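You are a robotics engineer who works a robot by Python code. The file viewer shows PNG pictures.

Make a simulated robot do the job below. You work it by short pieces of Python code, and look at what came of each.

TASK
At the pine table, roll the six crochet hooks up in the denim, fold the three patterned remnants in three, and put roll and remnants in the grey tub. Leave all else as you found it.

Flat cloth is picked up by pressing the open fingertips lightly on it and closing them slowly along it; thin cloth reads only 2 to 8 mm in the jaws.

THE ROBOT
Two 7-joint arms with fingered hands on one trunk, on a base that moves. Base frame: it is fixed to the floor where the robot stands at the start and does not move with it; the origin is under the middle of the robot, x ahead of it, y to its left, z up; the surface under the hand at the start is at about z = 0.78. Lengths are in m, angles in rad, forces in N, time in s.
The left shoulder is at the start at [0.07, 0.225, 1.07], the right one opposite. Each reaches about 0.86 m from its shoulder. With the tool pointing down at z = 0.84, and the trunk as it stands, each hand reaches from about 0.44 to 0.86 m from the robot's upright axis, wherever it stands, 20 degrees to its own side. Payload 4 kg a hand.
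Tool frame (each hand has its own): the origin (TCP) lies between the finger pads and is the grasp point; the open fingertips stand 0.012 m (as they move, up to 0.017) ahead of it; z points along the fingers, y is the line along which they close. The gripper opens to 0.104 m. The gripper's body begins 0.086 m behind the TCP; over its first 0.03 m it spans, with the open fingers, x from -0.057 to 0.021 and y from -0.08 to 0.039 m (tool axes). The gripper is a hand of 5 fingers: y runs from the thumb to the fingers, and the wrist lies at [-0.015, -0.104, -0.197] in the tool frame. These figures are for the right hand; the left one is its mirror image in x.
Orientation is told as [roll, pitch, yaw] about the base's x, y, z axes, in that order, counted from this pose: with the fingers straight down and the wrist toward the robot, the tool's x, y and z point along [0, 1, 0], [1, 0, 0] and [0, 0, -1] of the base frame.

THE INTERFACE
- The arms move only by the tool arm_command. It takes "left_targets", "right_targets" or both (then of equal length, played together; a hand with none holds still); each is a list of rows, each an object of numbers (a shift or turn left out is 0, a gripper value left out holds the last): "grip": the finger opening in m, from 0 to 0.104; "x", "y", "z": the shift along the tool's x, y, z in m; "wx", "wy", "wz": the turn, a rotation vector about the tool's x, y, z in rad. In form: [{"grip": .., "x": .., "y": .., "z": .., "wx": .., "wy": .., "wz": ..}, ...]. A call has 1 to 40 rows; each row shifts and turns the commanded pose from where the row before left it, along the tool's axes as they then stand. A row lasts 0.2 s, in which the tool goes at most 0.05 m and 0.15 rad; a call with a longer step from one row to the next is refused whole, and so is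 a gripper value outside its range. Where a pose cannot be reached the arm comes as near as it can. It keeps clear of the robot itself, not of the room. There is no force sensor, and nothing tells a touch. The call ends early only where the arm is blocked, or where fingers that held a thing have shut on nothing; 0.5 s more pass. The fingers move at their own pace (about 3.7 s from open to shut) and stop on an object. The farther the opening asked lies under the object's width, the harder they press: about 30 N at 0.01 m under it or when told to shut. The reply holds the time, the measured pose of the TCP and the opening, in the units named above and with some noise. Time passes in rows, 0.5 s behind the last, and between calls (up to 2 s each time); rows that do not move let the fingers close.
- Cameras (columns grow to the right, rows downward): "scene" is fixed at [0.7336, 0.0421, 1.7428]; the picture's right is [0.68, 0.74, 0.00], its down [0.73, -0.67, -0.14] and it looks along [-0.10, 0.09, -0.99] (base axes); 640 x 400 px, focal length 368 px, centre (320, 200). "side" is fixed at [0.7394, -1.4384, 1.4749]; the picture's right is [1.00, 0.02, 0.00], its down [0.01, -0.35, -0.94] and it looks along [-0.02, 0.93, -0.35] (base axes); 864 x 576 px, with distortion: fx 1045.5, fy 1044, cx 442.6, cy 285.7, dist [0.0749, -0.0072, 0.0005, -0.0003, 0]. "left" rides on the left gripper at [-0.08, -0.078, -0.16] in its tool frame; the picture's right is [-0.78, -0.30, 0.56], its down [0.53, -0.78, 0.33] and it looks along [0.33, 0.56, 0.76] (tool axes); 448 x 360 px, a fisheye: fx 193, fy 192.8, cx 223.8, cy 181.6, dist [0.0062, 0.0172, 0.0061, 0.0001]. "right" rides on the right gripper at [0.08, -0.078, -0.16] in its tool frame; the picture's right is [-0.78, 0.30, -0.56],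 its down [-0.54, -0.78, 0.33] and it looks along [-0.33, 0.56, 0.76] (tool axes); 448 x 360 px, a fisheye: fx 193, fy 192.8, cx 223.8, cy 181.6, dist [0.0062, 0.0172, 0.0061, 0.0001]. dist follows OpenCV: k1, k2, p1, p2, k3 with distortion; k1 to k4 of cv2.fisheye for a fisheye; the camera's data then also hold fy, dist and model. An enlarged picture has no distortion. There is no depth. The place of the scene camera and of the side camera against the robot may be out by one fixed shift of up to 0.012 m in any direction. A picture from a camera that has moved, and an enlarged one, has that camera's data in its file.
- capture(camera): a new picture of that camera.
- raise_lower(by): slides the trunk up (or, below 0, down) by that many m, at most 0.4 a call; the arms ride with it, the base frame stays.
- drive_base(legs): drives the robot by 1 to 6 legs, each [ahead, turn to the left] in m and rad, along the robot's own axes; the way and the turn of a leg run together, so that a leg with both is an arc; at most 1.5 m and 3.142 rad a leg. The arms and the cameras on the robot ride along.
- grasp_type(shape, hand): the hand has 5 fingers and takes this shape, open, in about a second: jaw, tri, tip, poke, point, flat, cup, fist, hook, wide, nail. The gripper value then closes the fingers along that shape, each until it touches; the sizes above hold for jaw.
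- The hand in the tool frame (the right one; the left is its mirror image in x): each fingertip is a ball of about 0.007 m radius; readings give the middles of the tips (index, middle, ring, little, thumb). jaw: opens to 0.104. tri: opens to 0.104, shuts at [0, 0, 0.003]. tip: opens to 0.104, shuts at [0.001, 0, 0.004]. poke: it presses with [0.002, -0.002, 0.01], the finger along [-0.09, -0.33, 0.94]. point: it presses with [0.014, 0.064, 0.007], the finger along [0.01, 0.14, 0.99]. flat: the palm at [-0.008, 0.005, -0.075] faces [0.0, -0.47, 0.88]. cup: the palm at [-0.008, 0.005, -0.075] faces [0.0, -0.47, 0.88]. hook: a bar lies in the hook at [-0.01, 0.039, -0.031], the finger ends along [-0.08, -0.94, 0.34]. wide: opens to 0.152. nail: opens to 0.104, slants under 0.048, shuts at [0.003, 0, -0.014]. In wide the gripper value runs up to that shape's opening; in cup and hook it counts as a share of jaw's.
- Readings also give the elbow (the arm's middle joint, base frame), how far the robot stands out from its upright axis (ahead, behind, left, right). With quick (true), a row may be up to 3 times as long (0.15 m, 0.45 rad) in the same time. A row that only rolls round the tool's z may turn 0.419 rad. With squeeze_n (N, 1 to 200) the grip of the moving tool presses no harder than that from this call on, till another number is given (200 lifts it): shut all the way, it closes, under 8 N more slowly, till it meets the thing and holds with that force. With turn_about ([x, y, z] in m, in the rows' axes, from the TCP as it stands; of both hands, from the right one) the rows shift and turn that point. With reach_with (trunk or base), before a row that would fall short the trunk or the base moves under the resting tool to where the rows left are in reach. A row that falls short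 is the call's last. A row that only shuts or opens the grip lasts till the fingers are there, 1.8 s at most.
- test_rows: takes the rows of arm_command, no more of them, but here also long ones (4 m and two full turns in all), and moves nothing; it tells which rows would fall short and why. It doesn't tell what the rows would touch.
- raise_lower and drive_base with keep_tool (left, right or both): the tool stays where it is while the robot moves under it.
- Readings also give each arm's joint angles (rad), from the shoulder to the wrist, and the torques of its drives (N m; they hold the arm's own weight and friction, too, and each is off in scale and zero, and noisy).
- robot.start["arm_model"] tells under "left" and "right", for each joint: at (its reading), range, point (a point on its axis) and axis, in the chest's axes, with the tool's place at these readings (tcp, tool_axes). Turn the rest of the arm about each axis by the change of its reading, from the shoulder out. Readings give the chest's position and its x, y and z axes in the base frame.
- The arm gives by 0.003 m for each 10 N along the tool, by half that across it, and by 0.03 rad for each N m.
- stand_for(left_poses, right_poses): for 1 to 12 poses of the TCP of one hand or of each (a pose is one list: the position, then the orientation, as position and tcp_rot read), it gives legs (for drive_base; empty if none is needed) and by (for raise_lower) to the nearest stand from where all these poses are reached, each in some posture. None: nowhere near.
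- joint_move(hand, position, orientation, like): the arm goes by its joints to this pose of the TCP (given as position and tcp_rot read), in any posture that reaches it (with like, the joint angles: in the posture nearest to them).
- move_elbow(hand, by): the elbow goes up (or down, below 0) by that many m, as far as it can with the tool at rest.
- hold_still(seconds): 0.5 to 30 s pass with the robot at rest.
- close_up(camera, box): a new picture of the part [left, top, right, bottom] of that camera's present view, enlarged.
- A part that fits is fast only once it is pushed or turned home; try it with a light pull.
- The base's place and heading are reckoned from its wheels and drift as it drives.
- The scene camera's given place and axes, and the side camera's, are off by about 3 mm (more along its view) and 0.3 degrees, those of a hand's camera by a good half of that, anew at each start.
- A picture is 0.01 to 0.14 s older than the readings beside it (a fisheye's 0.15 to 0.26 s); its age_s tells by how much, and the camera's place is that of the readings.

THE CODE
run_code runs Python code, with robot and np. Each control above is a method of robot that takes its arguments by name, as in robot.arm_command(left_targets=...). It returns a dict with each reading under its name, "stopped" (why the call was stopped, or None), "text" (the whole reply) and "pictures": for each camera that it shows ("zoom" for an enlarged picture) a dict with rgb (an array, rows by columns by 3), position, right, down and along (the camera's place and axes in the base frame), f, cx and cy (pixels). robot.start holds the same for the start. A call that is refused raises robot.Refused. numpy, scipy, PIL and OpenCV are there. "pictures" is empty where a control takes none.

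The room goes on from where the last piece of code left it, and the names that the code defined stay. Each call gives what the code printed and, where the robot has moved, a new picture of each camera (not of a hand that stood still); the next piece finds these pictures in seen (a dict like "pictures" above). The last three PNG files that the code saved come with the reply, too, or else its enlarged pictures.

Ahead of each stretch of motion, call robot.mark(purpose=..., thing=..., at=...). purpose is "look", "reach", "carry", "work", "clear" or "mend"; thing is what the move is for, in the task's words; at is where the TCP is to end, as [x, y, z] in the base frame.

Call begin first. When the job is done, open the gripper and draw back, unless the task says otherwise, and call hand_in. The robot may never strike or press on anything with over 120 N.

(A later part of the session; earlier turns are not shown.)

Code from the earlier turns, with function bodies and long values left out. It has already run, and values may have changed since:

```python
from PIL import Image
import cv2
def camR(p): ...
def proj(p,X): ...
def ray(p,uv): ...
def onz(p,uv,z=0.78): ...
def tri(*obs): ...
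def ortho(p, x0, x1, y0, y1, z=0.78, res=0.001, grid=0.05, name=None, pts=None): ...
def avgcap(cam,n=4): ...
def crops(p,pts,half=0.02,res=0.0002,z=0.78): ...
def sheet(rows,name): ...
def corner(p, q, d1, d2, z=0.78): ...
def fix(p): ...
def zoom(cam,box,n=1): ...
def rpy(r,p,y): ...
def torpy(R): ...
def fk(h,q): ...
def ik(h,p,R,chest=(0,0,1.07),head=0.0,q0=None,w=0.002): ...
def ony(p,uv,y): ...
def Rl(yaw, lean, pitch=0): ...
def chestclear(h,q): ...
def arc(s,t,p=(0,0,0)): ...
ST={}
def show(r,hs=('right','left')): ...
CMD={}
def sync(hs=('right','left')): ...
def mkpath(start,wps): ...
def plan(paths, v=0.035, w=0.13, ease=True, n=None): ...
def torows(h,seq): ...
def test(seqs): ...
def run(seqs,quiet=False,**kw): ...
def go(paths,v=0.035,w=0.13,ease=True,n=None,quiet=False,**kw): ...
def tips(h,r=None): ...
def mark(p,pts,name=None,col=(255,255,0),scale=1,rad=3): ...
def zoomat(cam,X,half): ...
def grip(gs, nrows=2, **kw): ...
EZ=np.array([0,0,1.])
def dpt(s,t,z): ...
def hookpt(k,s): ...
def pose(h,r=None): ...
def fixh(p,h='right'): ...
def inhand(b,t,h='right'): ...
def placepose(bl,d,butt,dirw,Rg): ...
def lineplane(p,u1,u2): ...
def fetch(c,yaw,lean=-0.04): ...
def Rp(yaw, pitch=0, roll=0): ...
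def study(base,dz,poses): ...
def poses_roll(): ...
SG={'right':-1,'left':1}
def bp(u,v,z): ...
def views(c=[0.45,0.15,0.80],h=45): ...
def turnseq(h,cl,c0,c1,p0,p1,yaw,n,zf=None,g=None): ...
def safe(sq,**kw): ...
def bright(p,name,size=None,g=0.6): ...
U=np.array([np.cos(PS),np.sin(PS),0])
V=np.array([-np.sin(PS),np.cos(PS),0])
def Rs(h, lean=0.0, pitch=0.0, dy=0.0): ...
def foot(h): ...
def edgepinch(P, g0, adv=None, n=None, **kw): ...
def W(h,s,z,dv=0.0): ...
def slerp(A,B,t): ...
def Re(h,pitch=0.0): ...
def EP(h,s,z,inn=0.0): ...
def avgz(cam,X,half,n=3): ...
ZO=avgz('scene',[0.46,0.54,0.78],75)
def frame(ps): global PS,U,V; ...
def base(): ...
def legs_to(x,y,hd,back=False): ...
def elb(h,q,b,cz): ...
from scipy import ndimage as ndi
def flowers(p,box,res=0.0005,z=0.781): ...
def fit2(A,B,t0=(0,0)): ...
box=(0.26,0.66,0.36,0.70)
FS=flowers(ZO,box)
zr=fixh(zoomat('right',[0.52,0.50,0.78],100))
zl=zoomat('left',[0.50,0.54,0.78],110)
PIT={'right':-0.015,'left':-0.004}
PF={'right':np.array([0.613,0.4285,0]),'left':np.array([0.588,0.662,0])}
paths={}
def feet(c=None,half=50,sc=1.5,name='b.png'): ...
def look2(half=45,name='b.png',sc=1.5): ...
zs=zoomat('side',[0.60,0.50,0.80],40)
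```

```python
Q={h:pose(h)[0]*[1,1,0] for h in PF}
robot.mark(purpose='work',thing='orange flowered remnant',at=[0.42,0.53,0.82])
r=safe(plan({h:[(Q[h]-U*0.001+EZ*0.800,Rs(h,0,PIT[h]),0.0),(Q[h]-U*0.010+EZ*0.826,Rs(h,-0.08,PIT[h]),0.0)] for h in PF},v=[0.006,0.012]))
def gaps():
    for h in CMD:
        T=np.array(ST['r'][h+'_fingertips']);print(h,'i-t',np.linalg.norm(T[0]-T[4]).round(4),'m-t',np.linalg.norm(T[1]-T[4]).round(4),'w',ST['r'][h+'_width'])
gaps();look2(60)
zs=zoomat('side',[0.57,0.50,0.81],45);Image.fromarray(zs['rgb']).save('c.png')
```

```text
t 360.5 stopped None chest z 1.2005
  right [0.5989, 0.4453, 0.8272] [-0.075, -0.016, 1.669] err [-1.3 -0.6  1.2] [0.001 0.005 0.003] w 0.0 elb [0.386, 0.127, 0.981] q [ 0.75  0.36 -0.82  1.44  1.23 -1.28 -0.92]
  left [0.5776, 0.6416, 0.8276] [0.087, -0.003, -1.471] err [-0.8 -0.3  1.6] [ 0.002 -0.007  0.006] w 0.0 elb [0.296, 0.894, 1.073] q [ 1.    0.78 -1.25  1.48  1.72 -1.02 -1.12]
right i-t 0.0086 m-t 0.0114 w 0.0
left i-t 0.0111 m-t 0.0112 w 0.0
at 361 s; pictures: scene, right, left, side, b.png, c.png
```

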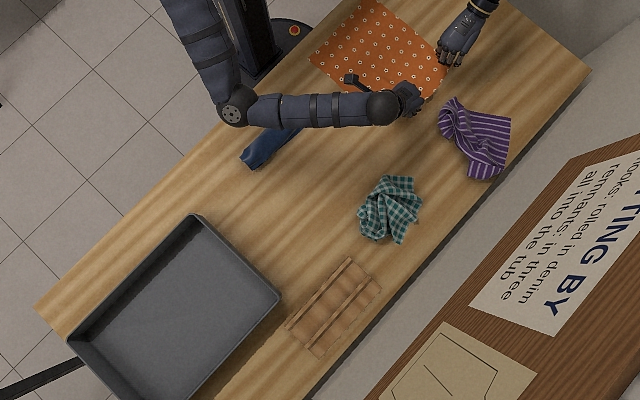

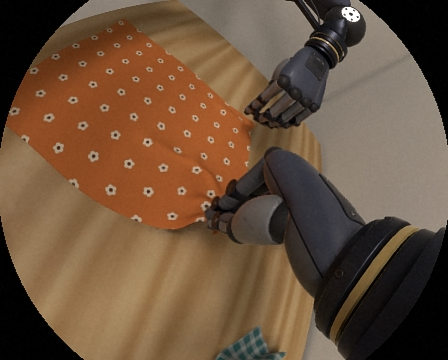

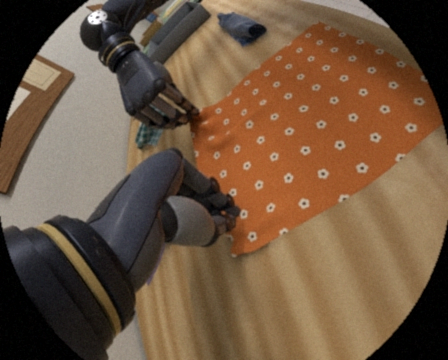

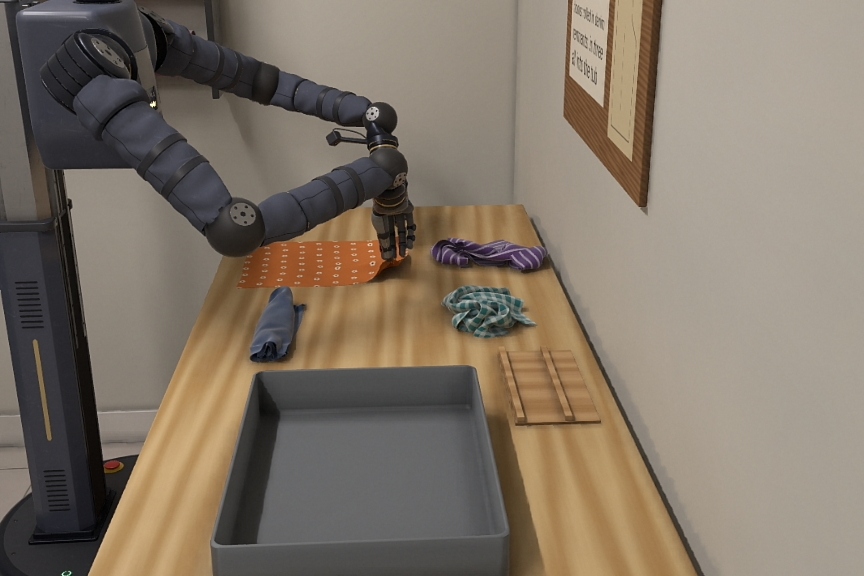

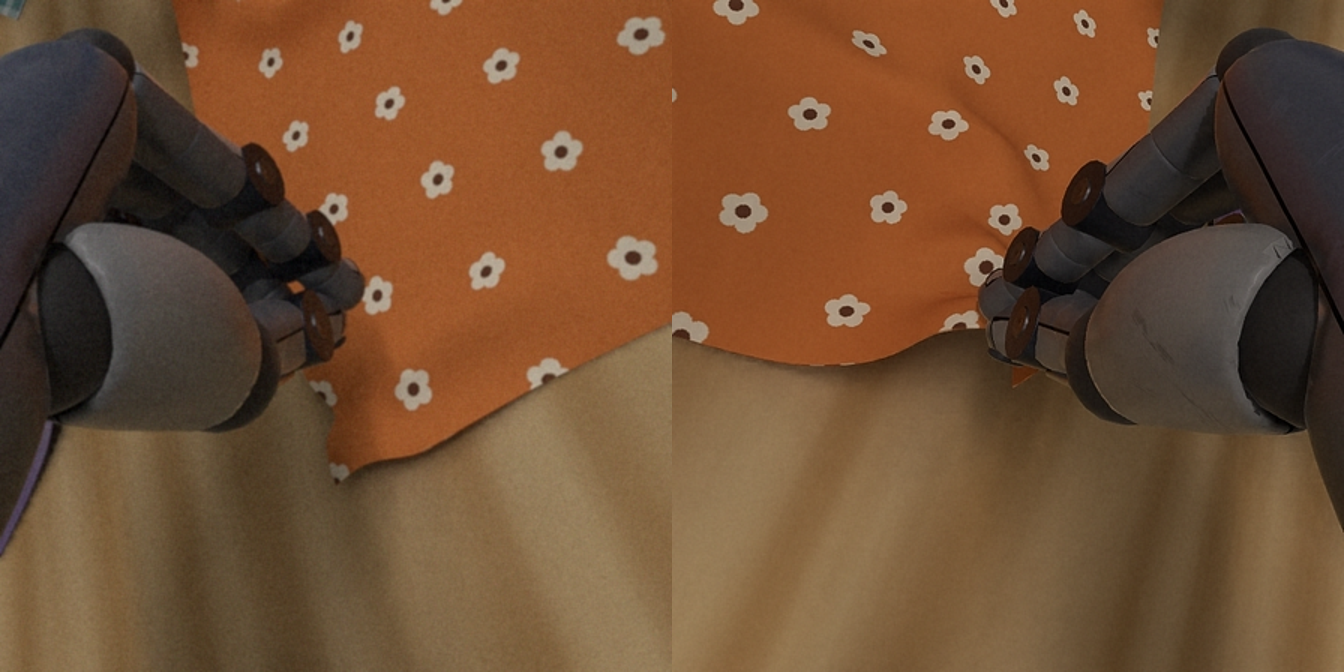

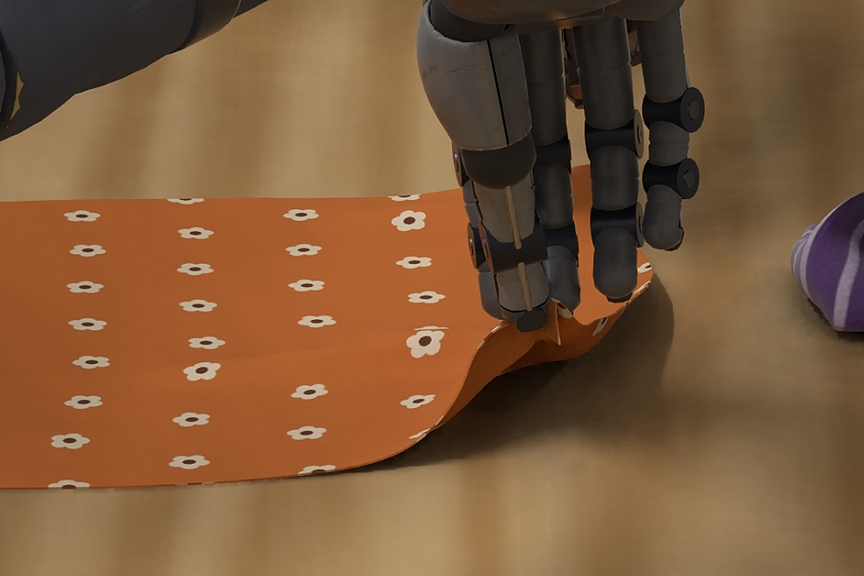

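```python
zl=zoomat('left',[0.55,0.62,0.78],85);zc=avgz('scene',[0.47,0.54,0.78],75)
sheet([[ortho(zl,0.48,0.68,0.54,0.74,z=0.781,res=0.0003,grid=0.02,pts=tips('left')),ortho(zc,0.26,0.68,0.34,0.72,z=0.781,res=0.0006,grid=0.02)]],'a.png')
print(ST['r']['left_fingertips'],ST['r']['right_fingertips'])
```

```text
[[-0.0063, 0.0028, 0.0034], [0.0109, 0.002, 0.0041], [0.0271, 0.0026, 0.0004], [0.0428, 0.005, -0.012], [0.002, -0.0044, 0.002]] [[0.0061, 0.0018, 0.0041], [-0.0107, 0.0018, 0.0048], [-0.0272, -0.0006, 0.0007], [-0.0428, 0.0021, -0.0122], [-0.0006, -0.0035, 0.0046]]
at 361 s; pictures: a.png
```

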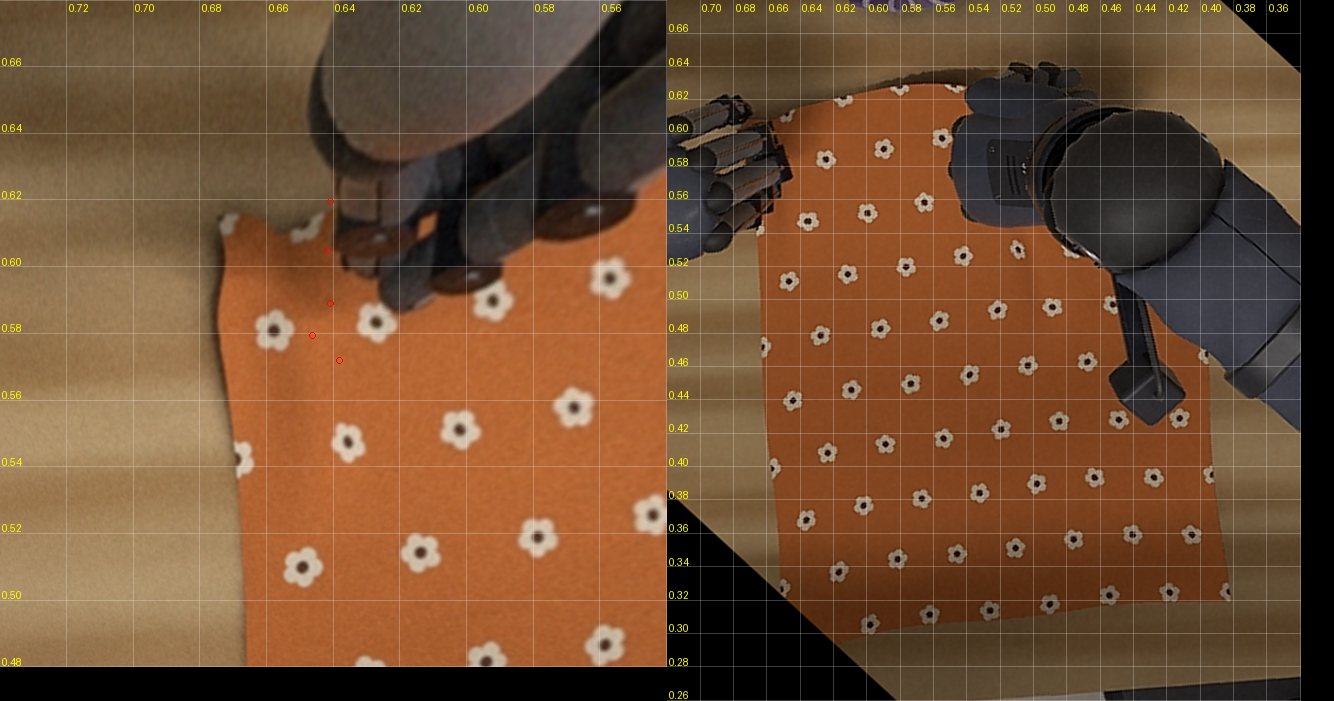

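```python
robot.mark(purpose='mend',thing='orange flowered remnant',at=[0.596,0.625,0.789])
h='left';PIT['left']=0.012;P=np.array([0.594,0.650,0]);R_=Rs(h,0,PIT[h])
seq=[(Q[h]-U*0.006+V*0.002+EZ*0.824,Rs(h,-0.06,0),0.05)]+[(Q[h]*(1-t)+P*t+EZ*z,Rs(h,-0.05*(1-t),PIT[h]),0.05) for t,z in [(0.1,0.821),(0.3,0.818),(0.5,0.815),(0.7,0.812),(0.85,0.809),(1,0.806),(1,0.803),(1,0.80),(1,0.796),(1,0.792),(1,0.788)]]
r=safe({h:seq});print(r['left_fingertips'],r['left_width'])
def slowclose(gs,g1,step=0.003,adv=0.5,hold=0,**kw):
    # gs {hand:opening now}; the fingers stay put (adv=0.5) while the thumb comes
    n=max(int(np.ceil((g-g1)/step-1e-6)) for g in gs.values());seq={}
    for h,g in gs.items():
        p0,R_=CMD[h];d=R_[:,1]*[1,1,0];d/=np.linalg.norm(d)
        seq[h]=[(p0+d*adv*(g-g1)*min(1,(i+1)/n),R_,float(max(0.0,g-(g-g1)*min(1,(i+1)/n)))) for i in range(n+hold)]
    return run(seq,**kw)
look2(45,'a.png')
r=slowclose({'left':0.05},0.029);print(r['left_fingertips'])
look2(45)
```

```text
t 364.1 stopped None chest z 1.2006
  left [0.5924, 0.6488, 0.7925] [0.005, 0.005, -1.475] err [-1.6 -1.2  4.5] [-0.006 -0.006  0.002] w 0.0502 elb [0.316, 0.867, 1.057] q [ 0.99  0.67 -1.24  1.25  1.77 -1.09 -1.24]
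[[-0.0057, 0.032, 0.0038], [0.0107, 0.0319, 0.0039], [0.0265, 0.0316, 0.0007], [0.0424, 0.0335, -0.0117], [0.0, -0.0337, 0.0026]] 0.0502
t 366.0 stopped None chest z 1.2005
  left [0.5942, 0.6382, 0.791] [0.005, 0.007, -1.475] err [-0.8 -1.3  3. ] [-0.005 -0.005  0.002] w 0.027 elb [0.319, 0.862, 1.055] q [ 0.99  0.65 -1.25  1.25  1.76 -1.09 -1.22]
[[-0.0062, 0.0172, 0.0029], [0.0104, 0.0193, 0.0025], [0.0274, 0.0182, 0.001], [0.0433, 0.0202, -0.0118], [-0.0008, -0.0096, 0.0006]]
at 366 s; pictures: scene, left, side, a.png, b.png
```

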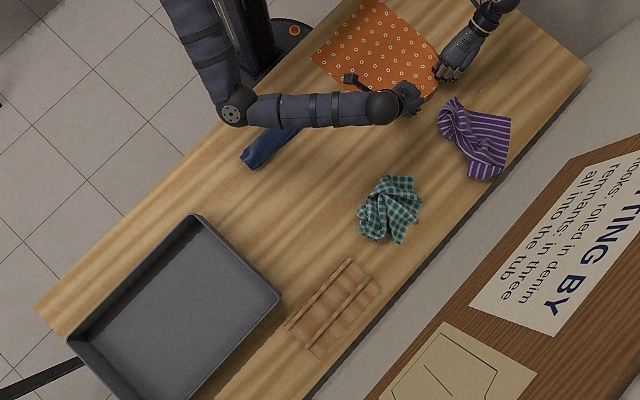

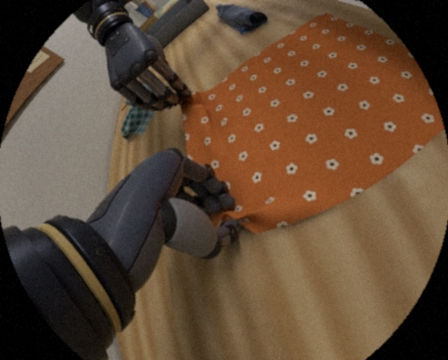

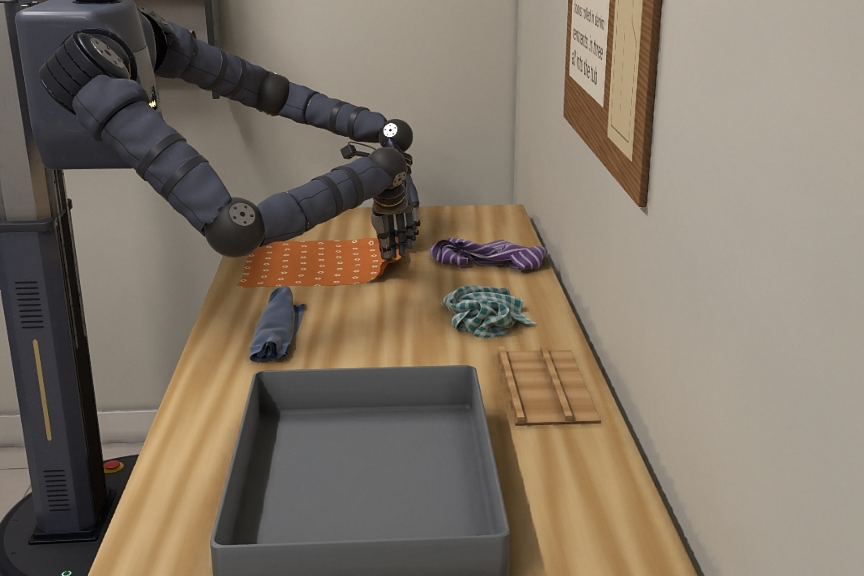

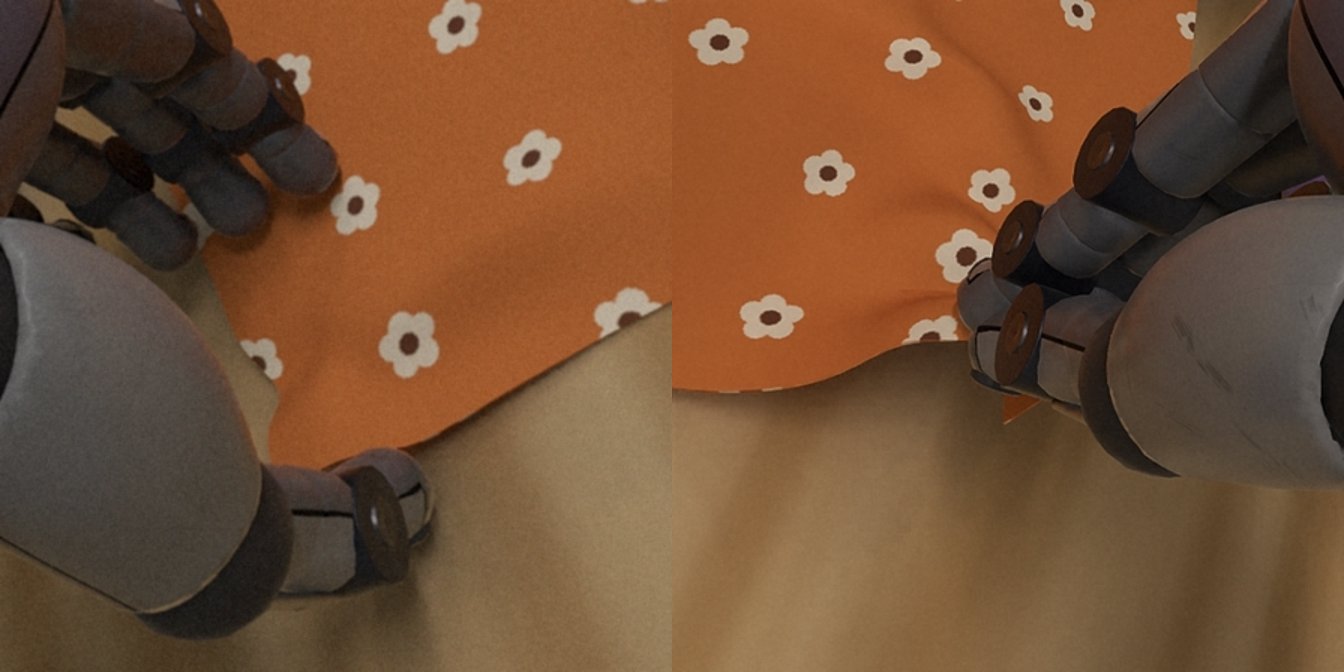

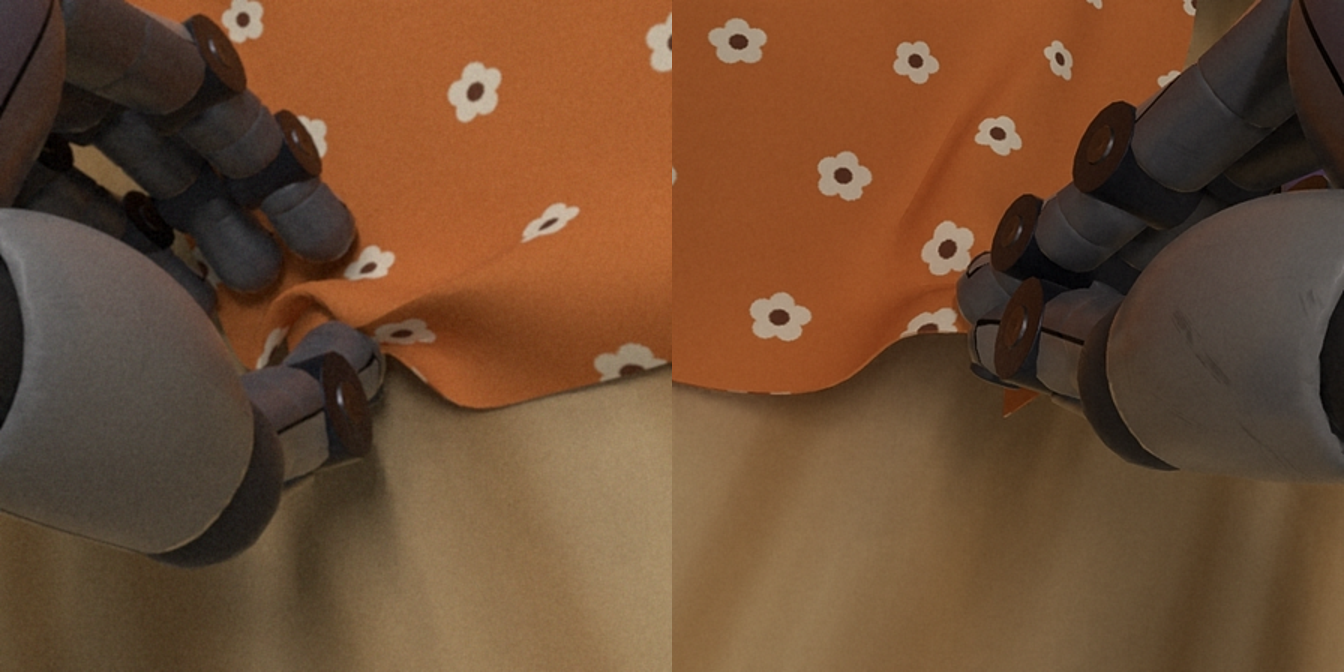

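```python
r=slowclose({'left':0.029},0.0,step=0.005,adv=0.4,hold=1,squeeze_n=25);gaps()
Q['left']=pose('left')[0]*[1,1,0]
robot.mark(purpose='work',thing='orange flowered remnant',at=[0.42,0.53,0.82])
r=safe(plan({'left':[(Q['left']-U*0.001+EZ*0.800,Rs('left',0,0.01),0.0),(Q['left']-U*0.012+V*0.006+EZ*0.826,Rs('left',-0.08,0.0),0.0)]},v=[0.006,0.012]))
gaps();look2(60)
zs=zoomat('side',[0.57,0.50,0.81],45);Image.fromarray(zs['rgb']).save('c.png')
```

```text
t 368.2 stopped None chest z 1.1993
  left [0.5955, 0.6279, 0.7919] [0.005, 0.009, -1.475] err [-0.6 -0.1  3.9] [-0.003 -0.005  0.002] w 0.0104 elb [0.325, 0.859, 1.058] q [ 1.01  0.64 -1.29  1.26  1.77 -1.06 -1.2 ]
right i-t 0.0086 m-t 0.0114 w 0.0
left i-t 0.015 m-t 0.018 w 0.0104
t 369.8 stopped None chest z 1.1993
  left [0.5812, 0.6326, 0.8274] [0.082, -0.004, -1.473] err [-1.8 -0.1  1.4] [-0.004 -0.002  0.004] w 0.0084 elb [0.303, 0.889, 1.072] q [ 1.02  0.76 -1.26  1.47  1.72 -1.02 -1.11]
right i-t 0.0086 m-t 0.0114 w 0.0
left i-t 0.0149 m-t 0.0193 w 0.0084
at 370 s; pictures: scene, left, side, b.png, c.png
```

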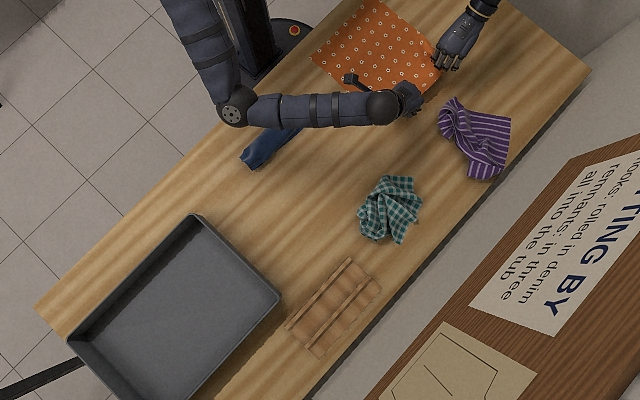

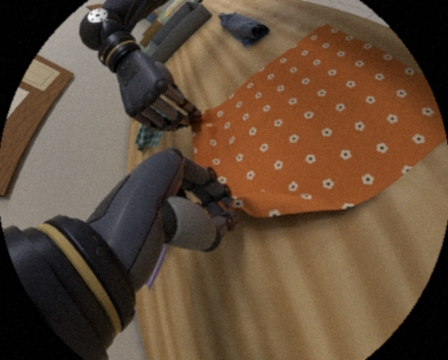

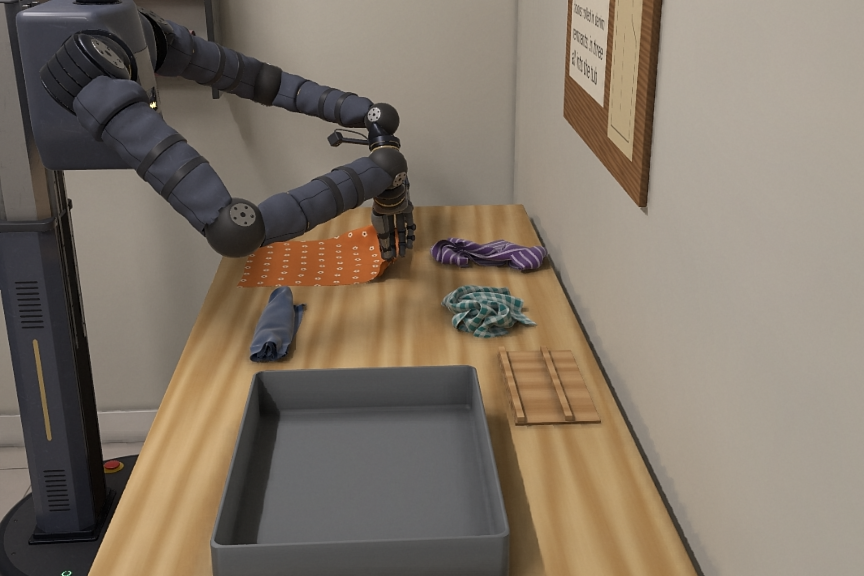

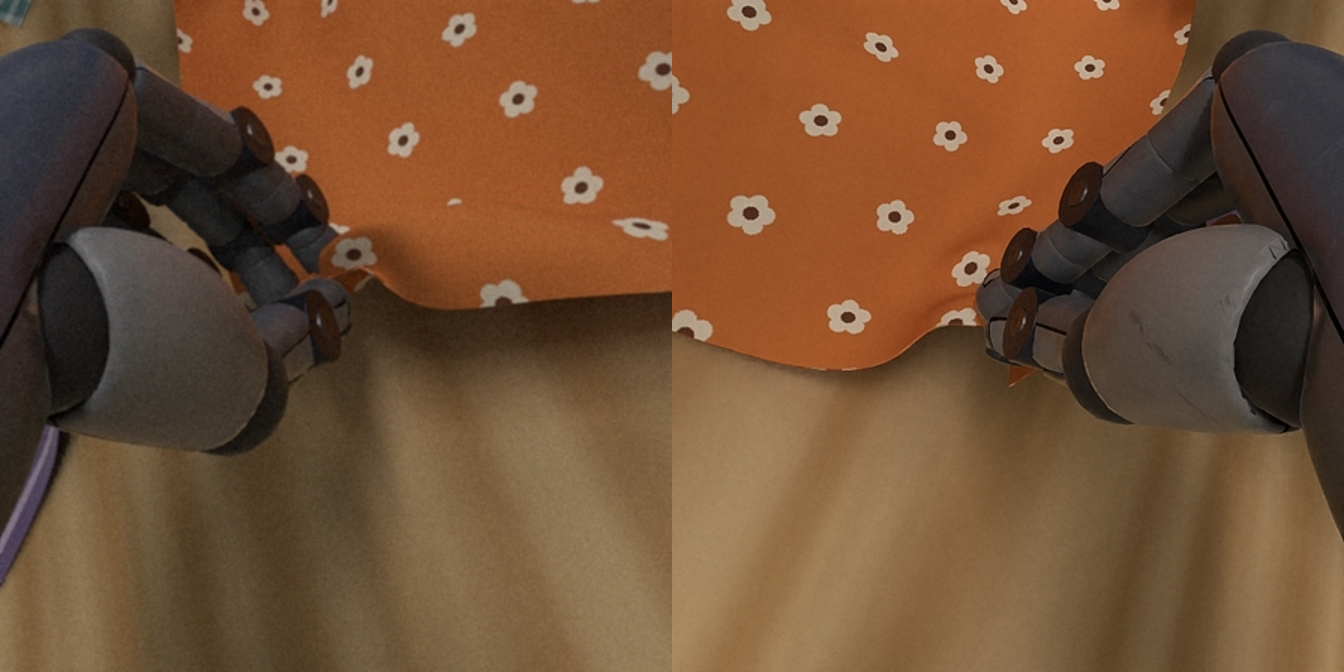

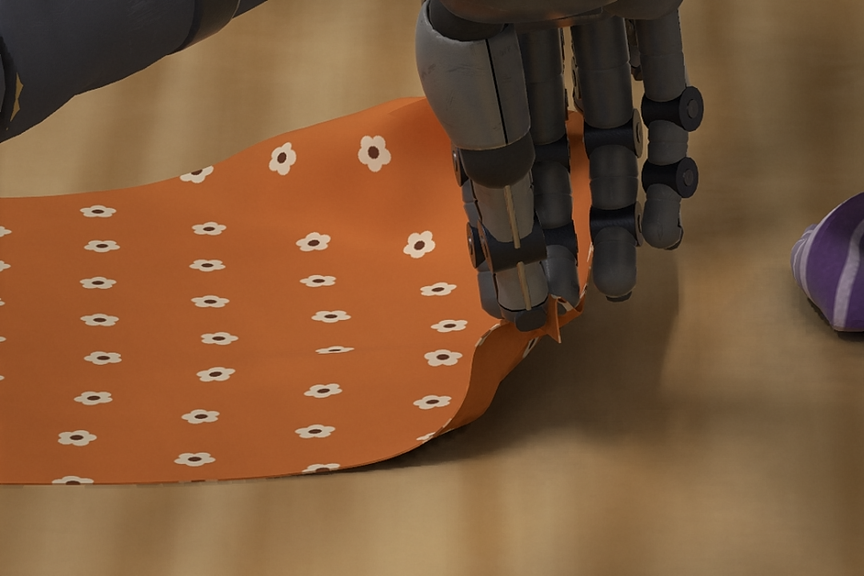

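```python
frame(0.10);N0=np.array([0.309,0.517,0]);TT={'right':-0.118,'left':0.084}
for h in TT: print(h,((pose(h)[0]-N0)@U).round(3),((pose(h)[0]-N0)@V).round(3))
def WF(h,s,z,dt=0): return N0+U*s+V*(TT[h]+SG[h]*dt)+EZ*z
wp=[(0.258,0.853,-0.25),(0.215,0.866,-0.5),(0.170,0.850,-0.8),(0.140,0.822,-1.05)]
sq=plan({h:[(WF(h,s,z),Rs(h,l,0),0.0) for s,z,l in wp] for h in TT},v=0.02,w=0.11)
print([(h,(sq[h][-1][0]+sq[h][-1][1]@[-SG[h]*0.08,-0.078,-0.16]).round(3)) for h in sq])
r=safe(sq);gaps()
def vw(c,half=55,oh=(0.2,0.2),res=0.0005,hands=True):
    zs=zoomat('side',c,half);Image.fromarray(zs['rgb']).save('c.png')
    zc=zoomat('scene',[c[0],c[1],0.785],80);ortho(zc,c[0]-oh[0],c[0]+oh[0],c[1]-oh[1],c[1]+oh[1],z=0.783,res=res,grid=0.02,name='a.png')
    ST['zs'],ST['zc']=zs,zc
    if hands: look2(80)
vw([0.45,0.52,0.80],45)
```

```text
right 0.282 -0.1
left 0.282 0.088
[('right', array([0.29 , 0.318, 0.832])), ('left', array([0.254, 0.674, 0.832]))]
t 372.8 stopped None chest z 1.1993
  right [0.4586, 0.4135, 0.8225] [-1.054, -0.002, 1.668] err [-1.5 -0.1  0.5] [ 0.002 -0.004 -0.003] w 0.0 elb [0.156, 0.021, 0.926] q [-0.1   0.64 -0.83  2.22 -0.16 -0.56 -0.7 ]
  left [0.4384, 0.6145, 0.8226] [1.049, 0.002, -1.475] err [-1.5 -0.1  0.6] [ 0.002  0.001 -0.004] w 0.0084 elb [0.078, 0.933, 1.023] q [-0.08  1.05 -0.83  2.25 -0.42 -0.34 -0.16]
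right i-t 0.0079 m-t 0.0119 w 0.0
left i-t 0.0153 m-t 0.0183 w 0.0084
at 375 s; pictures: scene, right, left, side, c.png, a.png, b.png
```

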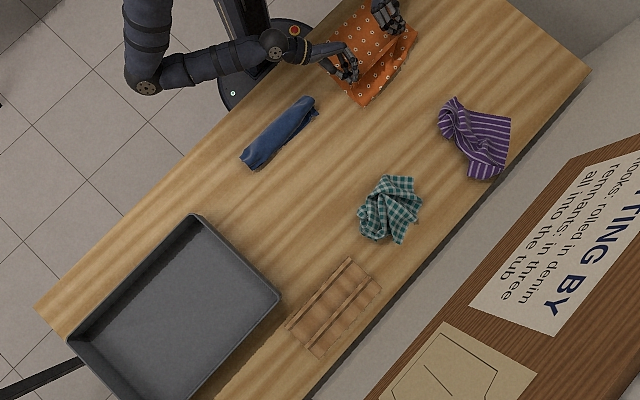

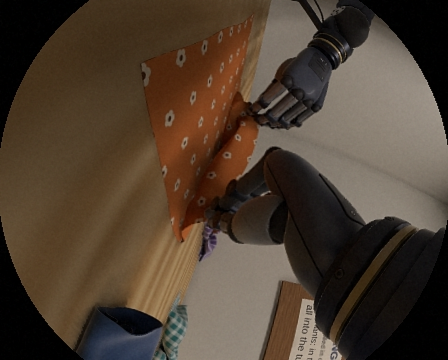

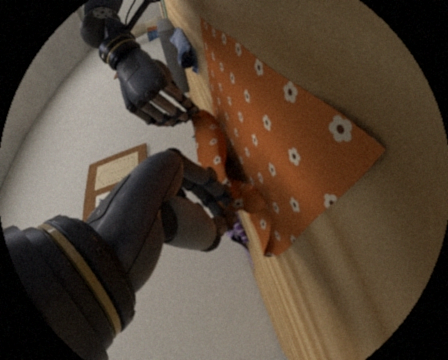

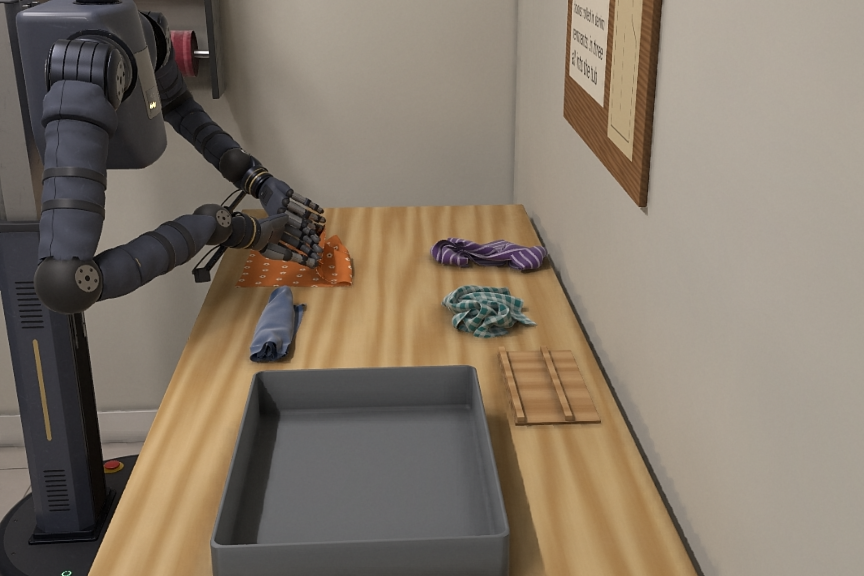

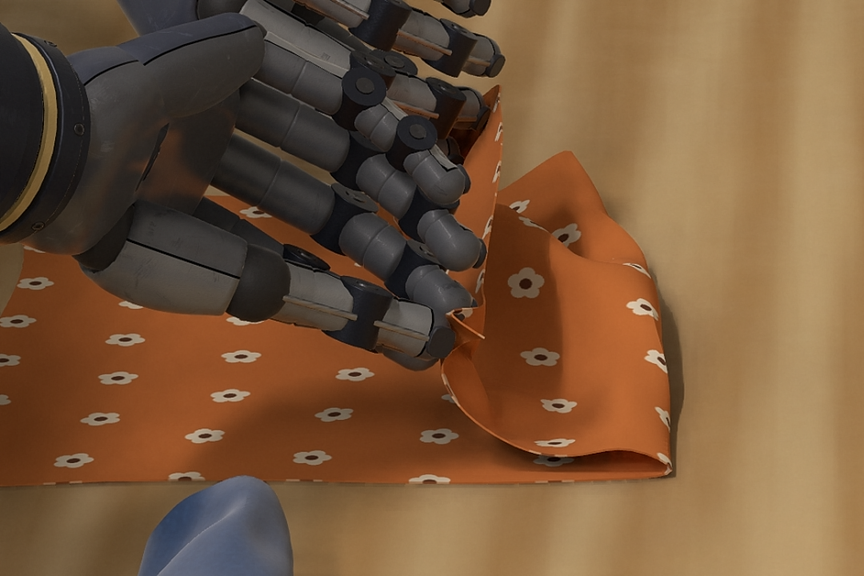

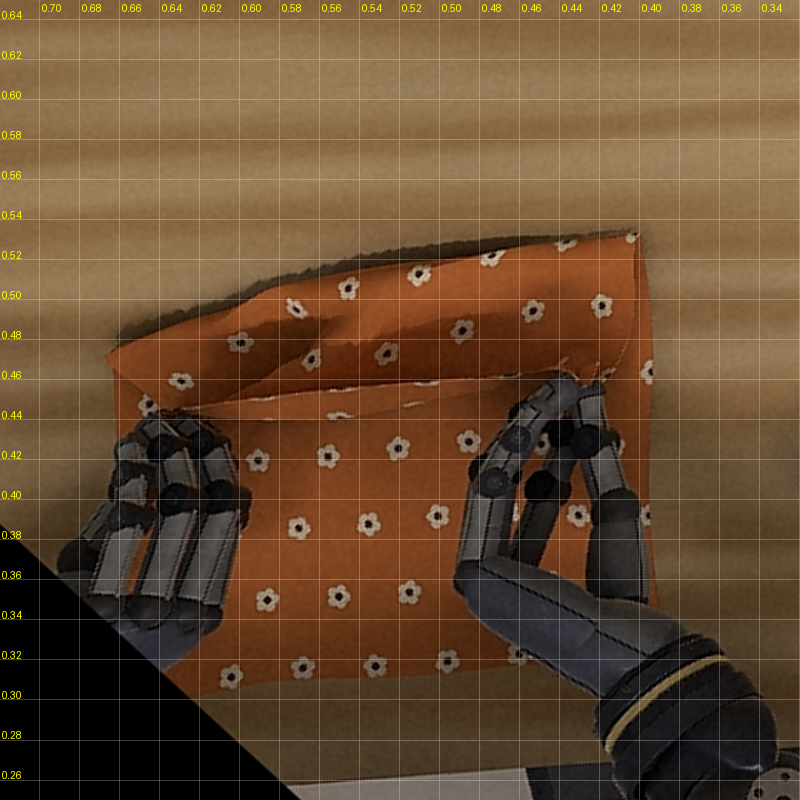

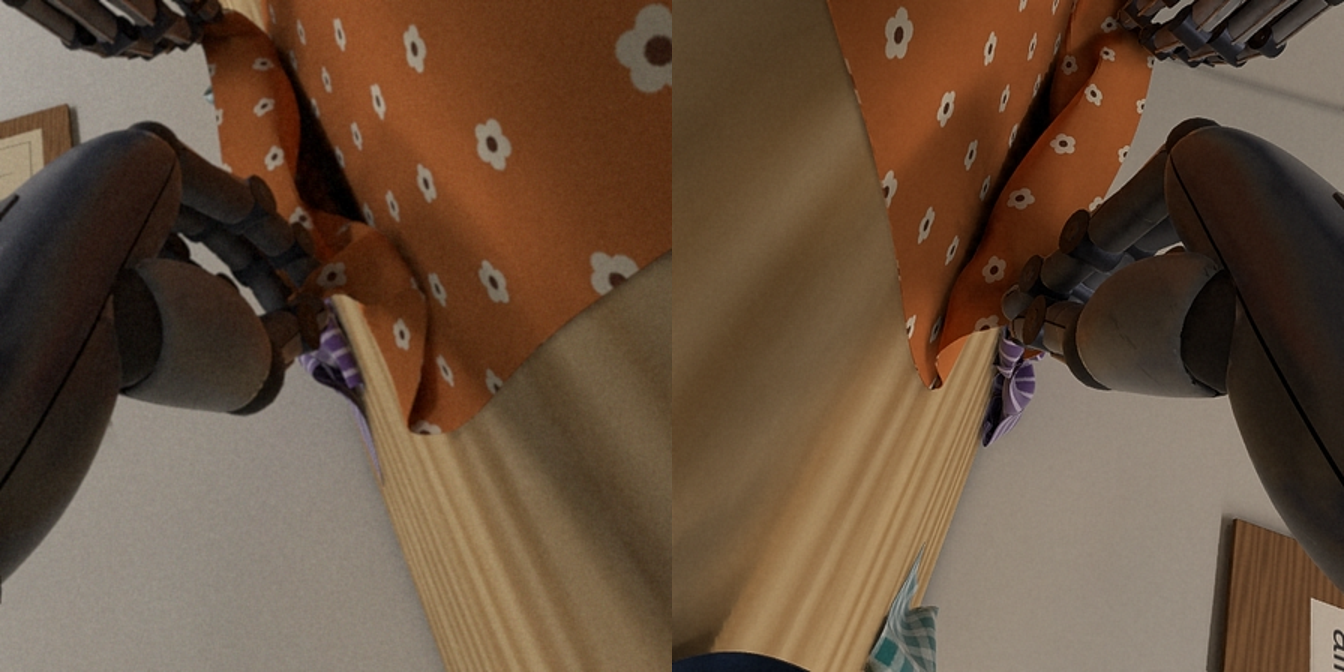

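```python
z1=avgz('scene',[0.47,0.61,0.79],26);z2=avgz('side',[0.48,0.62,0.80],24);z3=avgz('left',[0.47,0.63,0.80],38);z4=avgz('right',[0.46,0.58,0.80],38)
sheet([[bright(z1,None,(864,540),0.8),bright(z2,None,(864,576),0.8)],[bright(z3,None,(576,576),0.6),bright(z4,None,(576,576),0.6)]],'a.png')
```

```text
at 375 s; pictures: a.png
```

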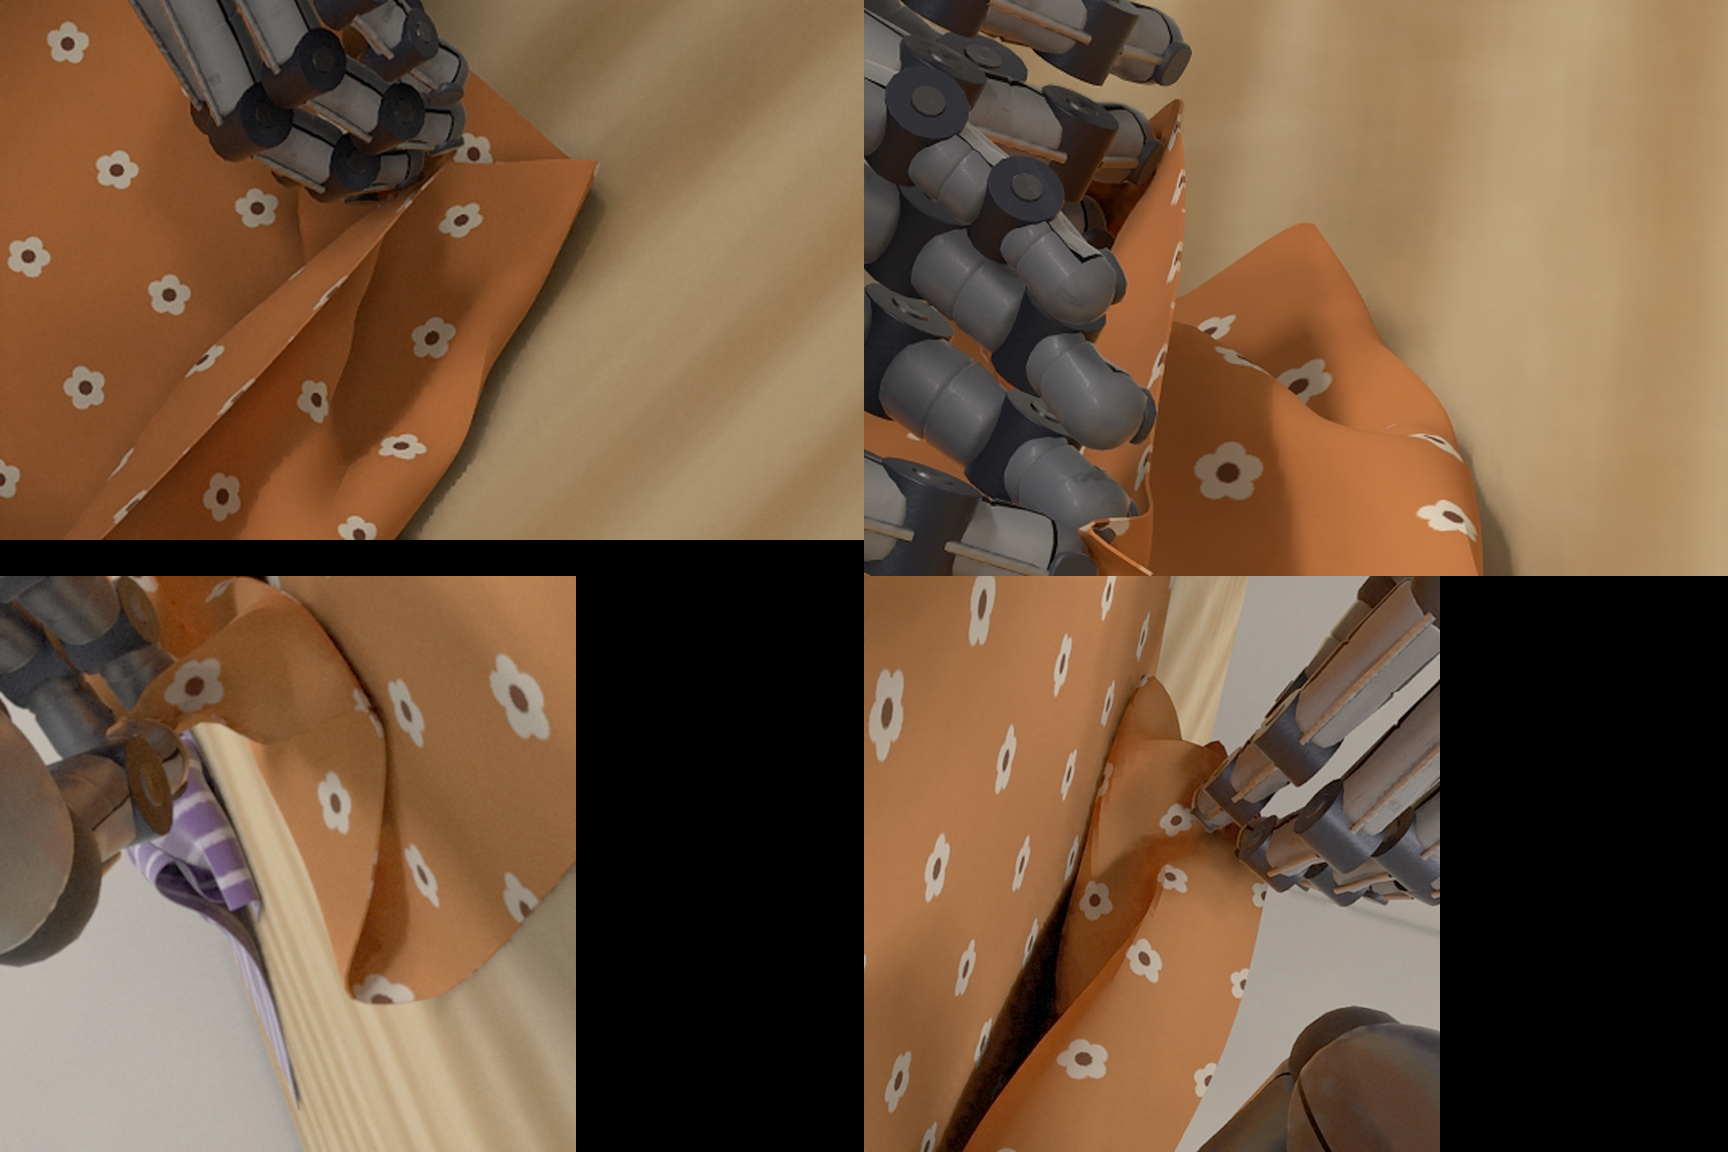

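```python
robot.mark(purpose='clear',thing='orange flowered remnant',at=[0.34,0.52,0.85])
seq={}
for h in TT:
    o=1.0 if h=='left' else 0.3
    seq[h]=[(WF(h,s,z,dt*o),Rs(h,l,0),0.046) for s,z,dt,l in [(0.136,0.823,0.002,-1.08),(0.134,0.824,0.005,-1.1),(0.132,0.824,0.009,-1.1),(0.129,0.825,0.014,-1.1),(0.123,0.826,0.019,-1.08),(0.112,0.830,0.023,-1.02),(0.096,0.837,0.026,-0.92),(0.078,0.845,0.028,-0.8),(0.060,0.85,0.028,-0.67),(0.045,0.85,0.028,-0.54)]]
r=safe(seq)
vw([0.45,0.52,0.80],45)
```

```text
left hand would fall short: row 10 (row 10: joint 4 at its end (1 is at the shoulder); short by 0.014 m and 0.122 rad; the last pose is in reach with the trunk moved by 0.05 m; with reach_with the robot looks for a place from which the rows are in reach)
right hand would fall short: row 10 (row 10: joint 4 at its end (1 is at the shoulder); short by 0.013 m and 0.105 rad; the last pose is in reach with the trunk moved by 0.05 m; with reach_with the robot looks for a place from which the rows are in reach)
left fingertips at the last pose, as now bent (base frame): [[0.338, 0.619, 0.843], [0.354, 0.621, 0.853], [0.365, 0.627, 0.863], [0.372, 0.626, 0.883], [0.34, 0.634, 0.85]]
right fingertips at the last pose, as now bent (base frame): [[0.361, 0.396, 0.843], [0.376, 0.4, 0.85], [0.388, 0.397, 0.864], [0.396, 0.4, 0.883], [0.367, 0.392, 0.848]]
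Traceback (most recent call last):
  File "code120", line 6, in <module>
    r=safe(seq)
  File "code70", line 4, in safe
    if not t.startswith('every'): print(t);raise RuntimeError('not in reach')
                                           ^^^^^^^^^^^^^^^^^^^^^^^^^^^^^^^^^^
RuntimeError: not in reach
at 375 s; pictures: scene, side
```

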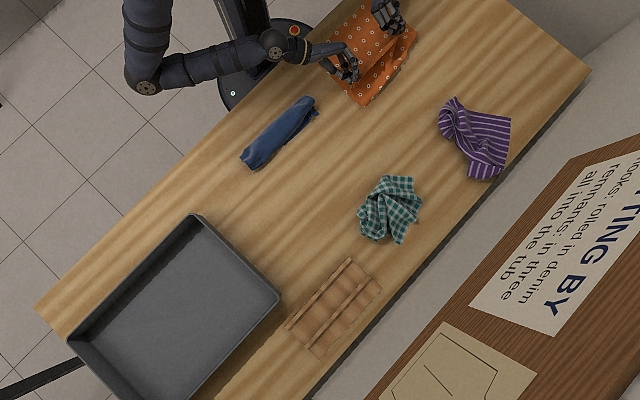

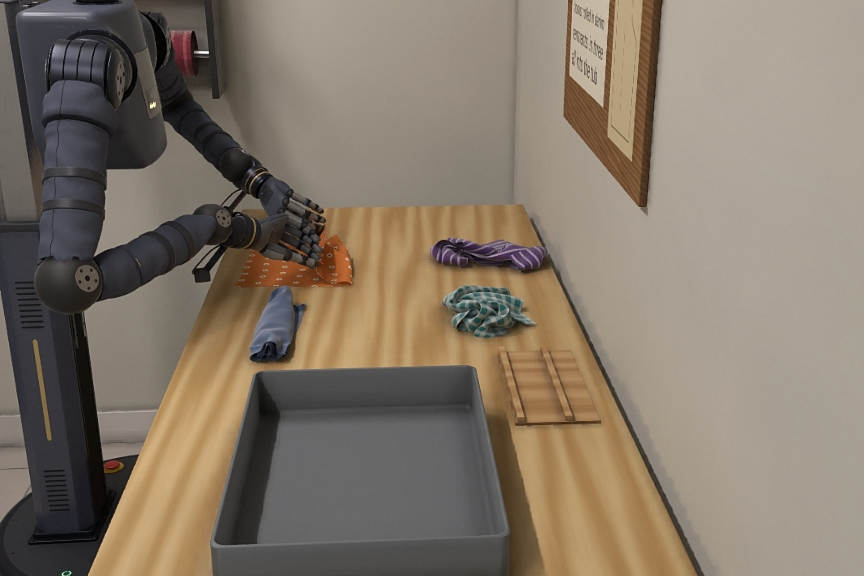

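```python
seq={}
for h in TT:
    o=1.0 if h=='left' else 0.3
    seq[h]=[(WF(h,s,z,dt*o),Rs(h,l,0),0.046) for s,z,dt,l in [(0.136,0.823,0.002,-1.08),(0.134,0.824,0.005,-1.1),(0.132,0.824,0.009,-1.1),(0.129,0.825,0.014,-1.1),(0.123,0.826,0.019,-1.08),(0.112,0.829,0.023,-1.02),(0.098,0.833,0.026,-0.92),(0.086,0.836,0.028,-0.8),(0.078,0.837,0.028,-0.67)]]
r=safe(seq)
vw([0.45,0.52,0.80],45)
```

```text
t 377.8 stopped None chest z 1.1999
  right [0.3979, 0.3985, 0.8373] [-0.672, 0.004, 1.672] err [-1.3 -0.5  0.3] [-0.004 -0.002  0.001] w 0.0461 elb [0.185, 0.0, 0.944] q [-0.    0.73 -0.86  2.44  0.23 -0.95 -0.64]
  left [0.3732, 0.6365, 0.8372] [0.672, -0.002, -1.473] err [-2.2  0.3  0.2] [-0.002 -0.002 -0.002] w 0.0464 elb [0.098, 0.974, 1.114] q [ 0.15  1.35 -1.03  2.44  0.18 -0.42 -0.26]
at 378 s; pictures: scene, right, left, side, c.png, a.png, b.png
```

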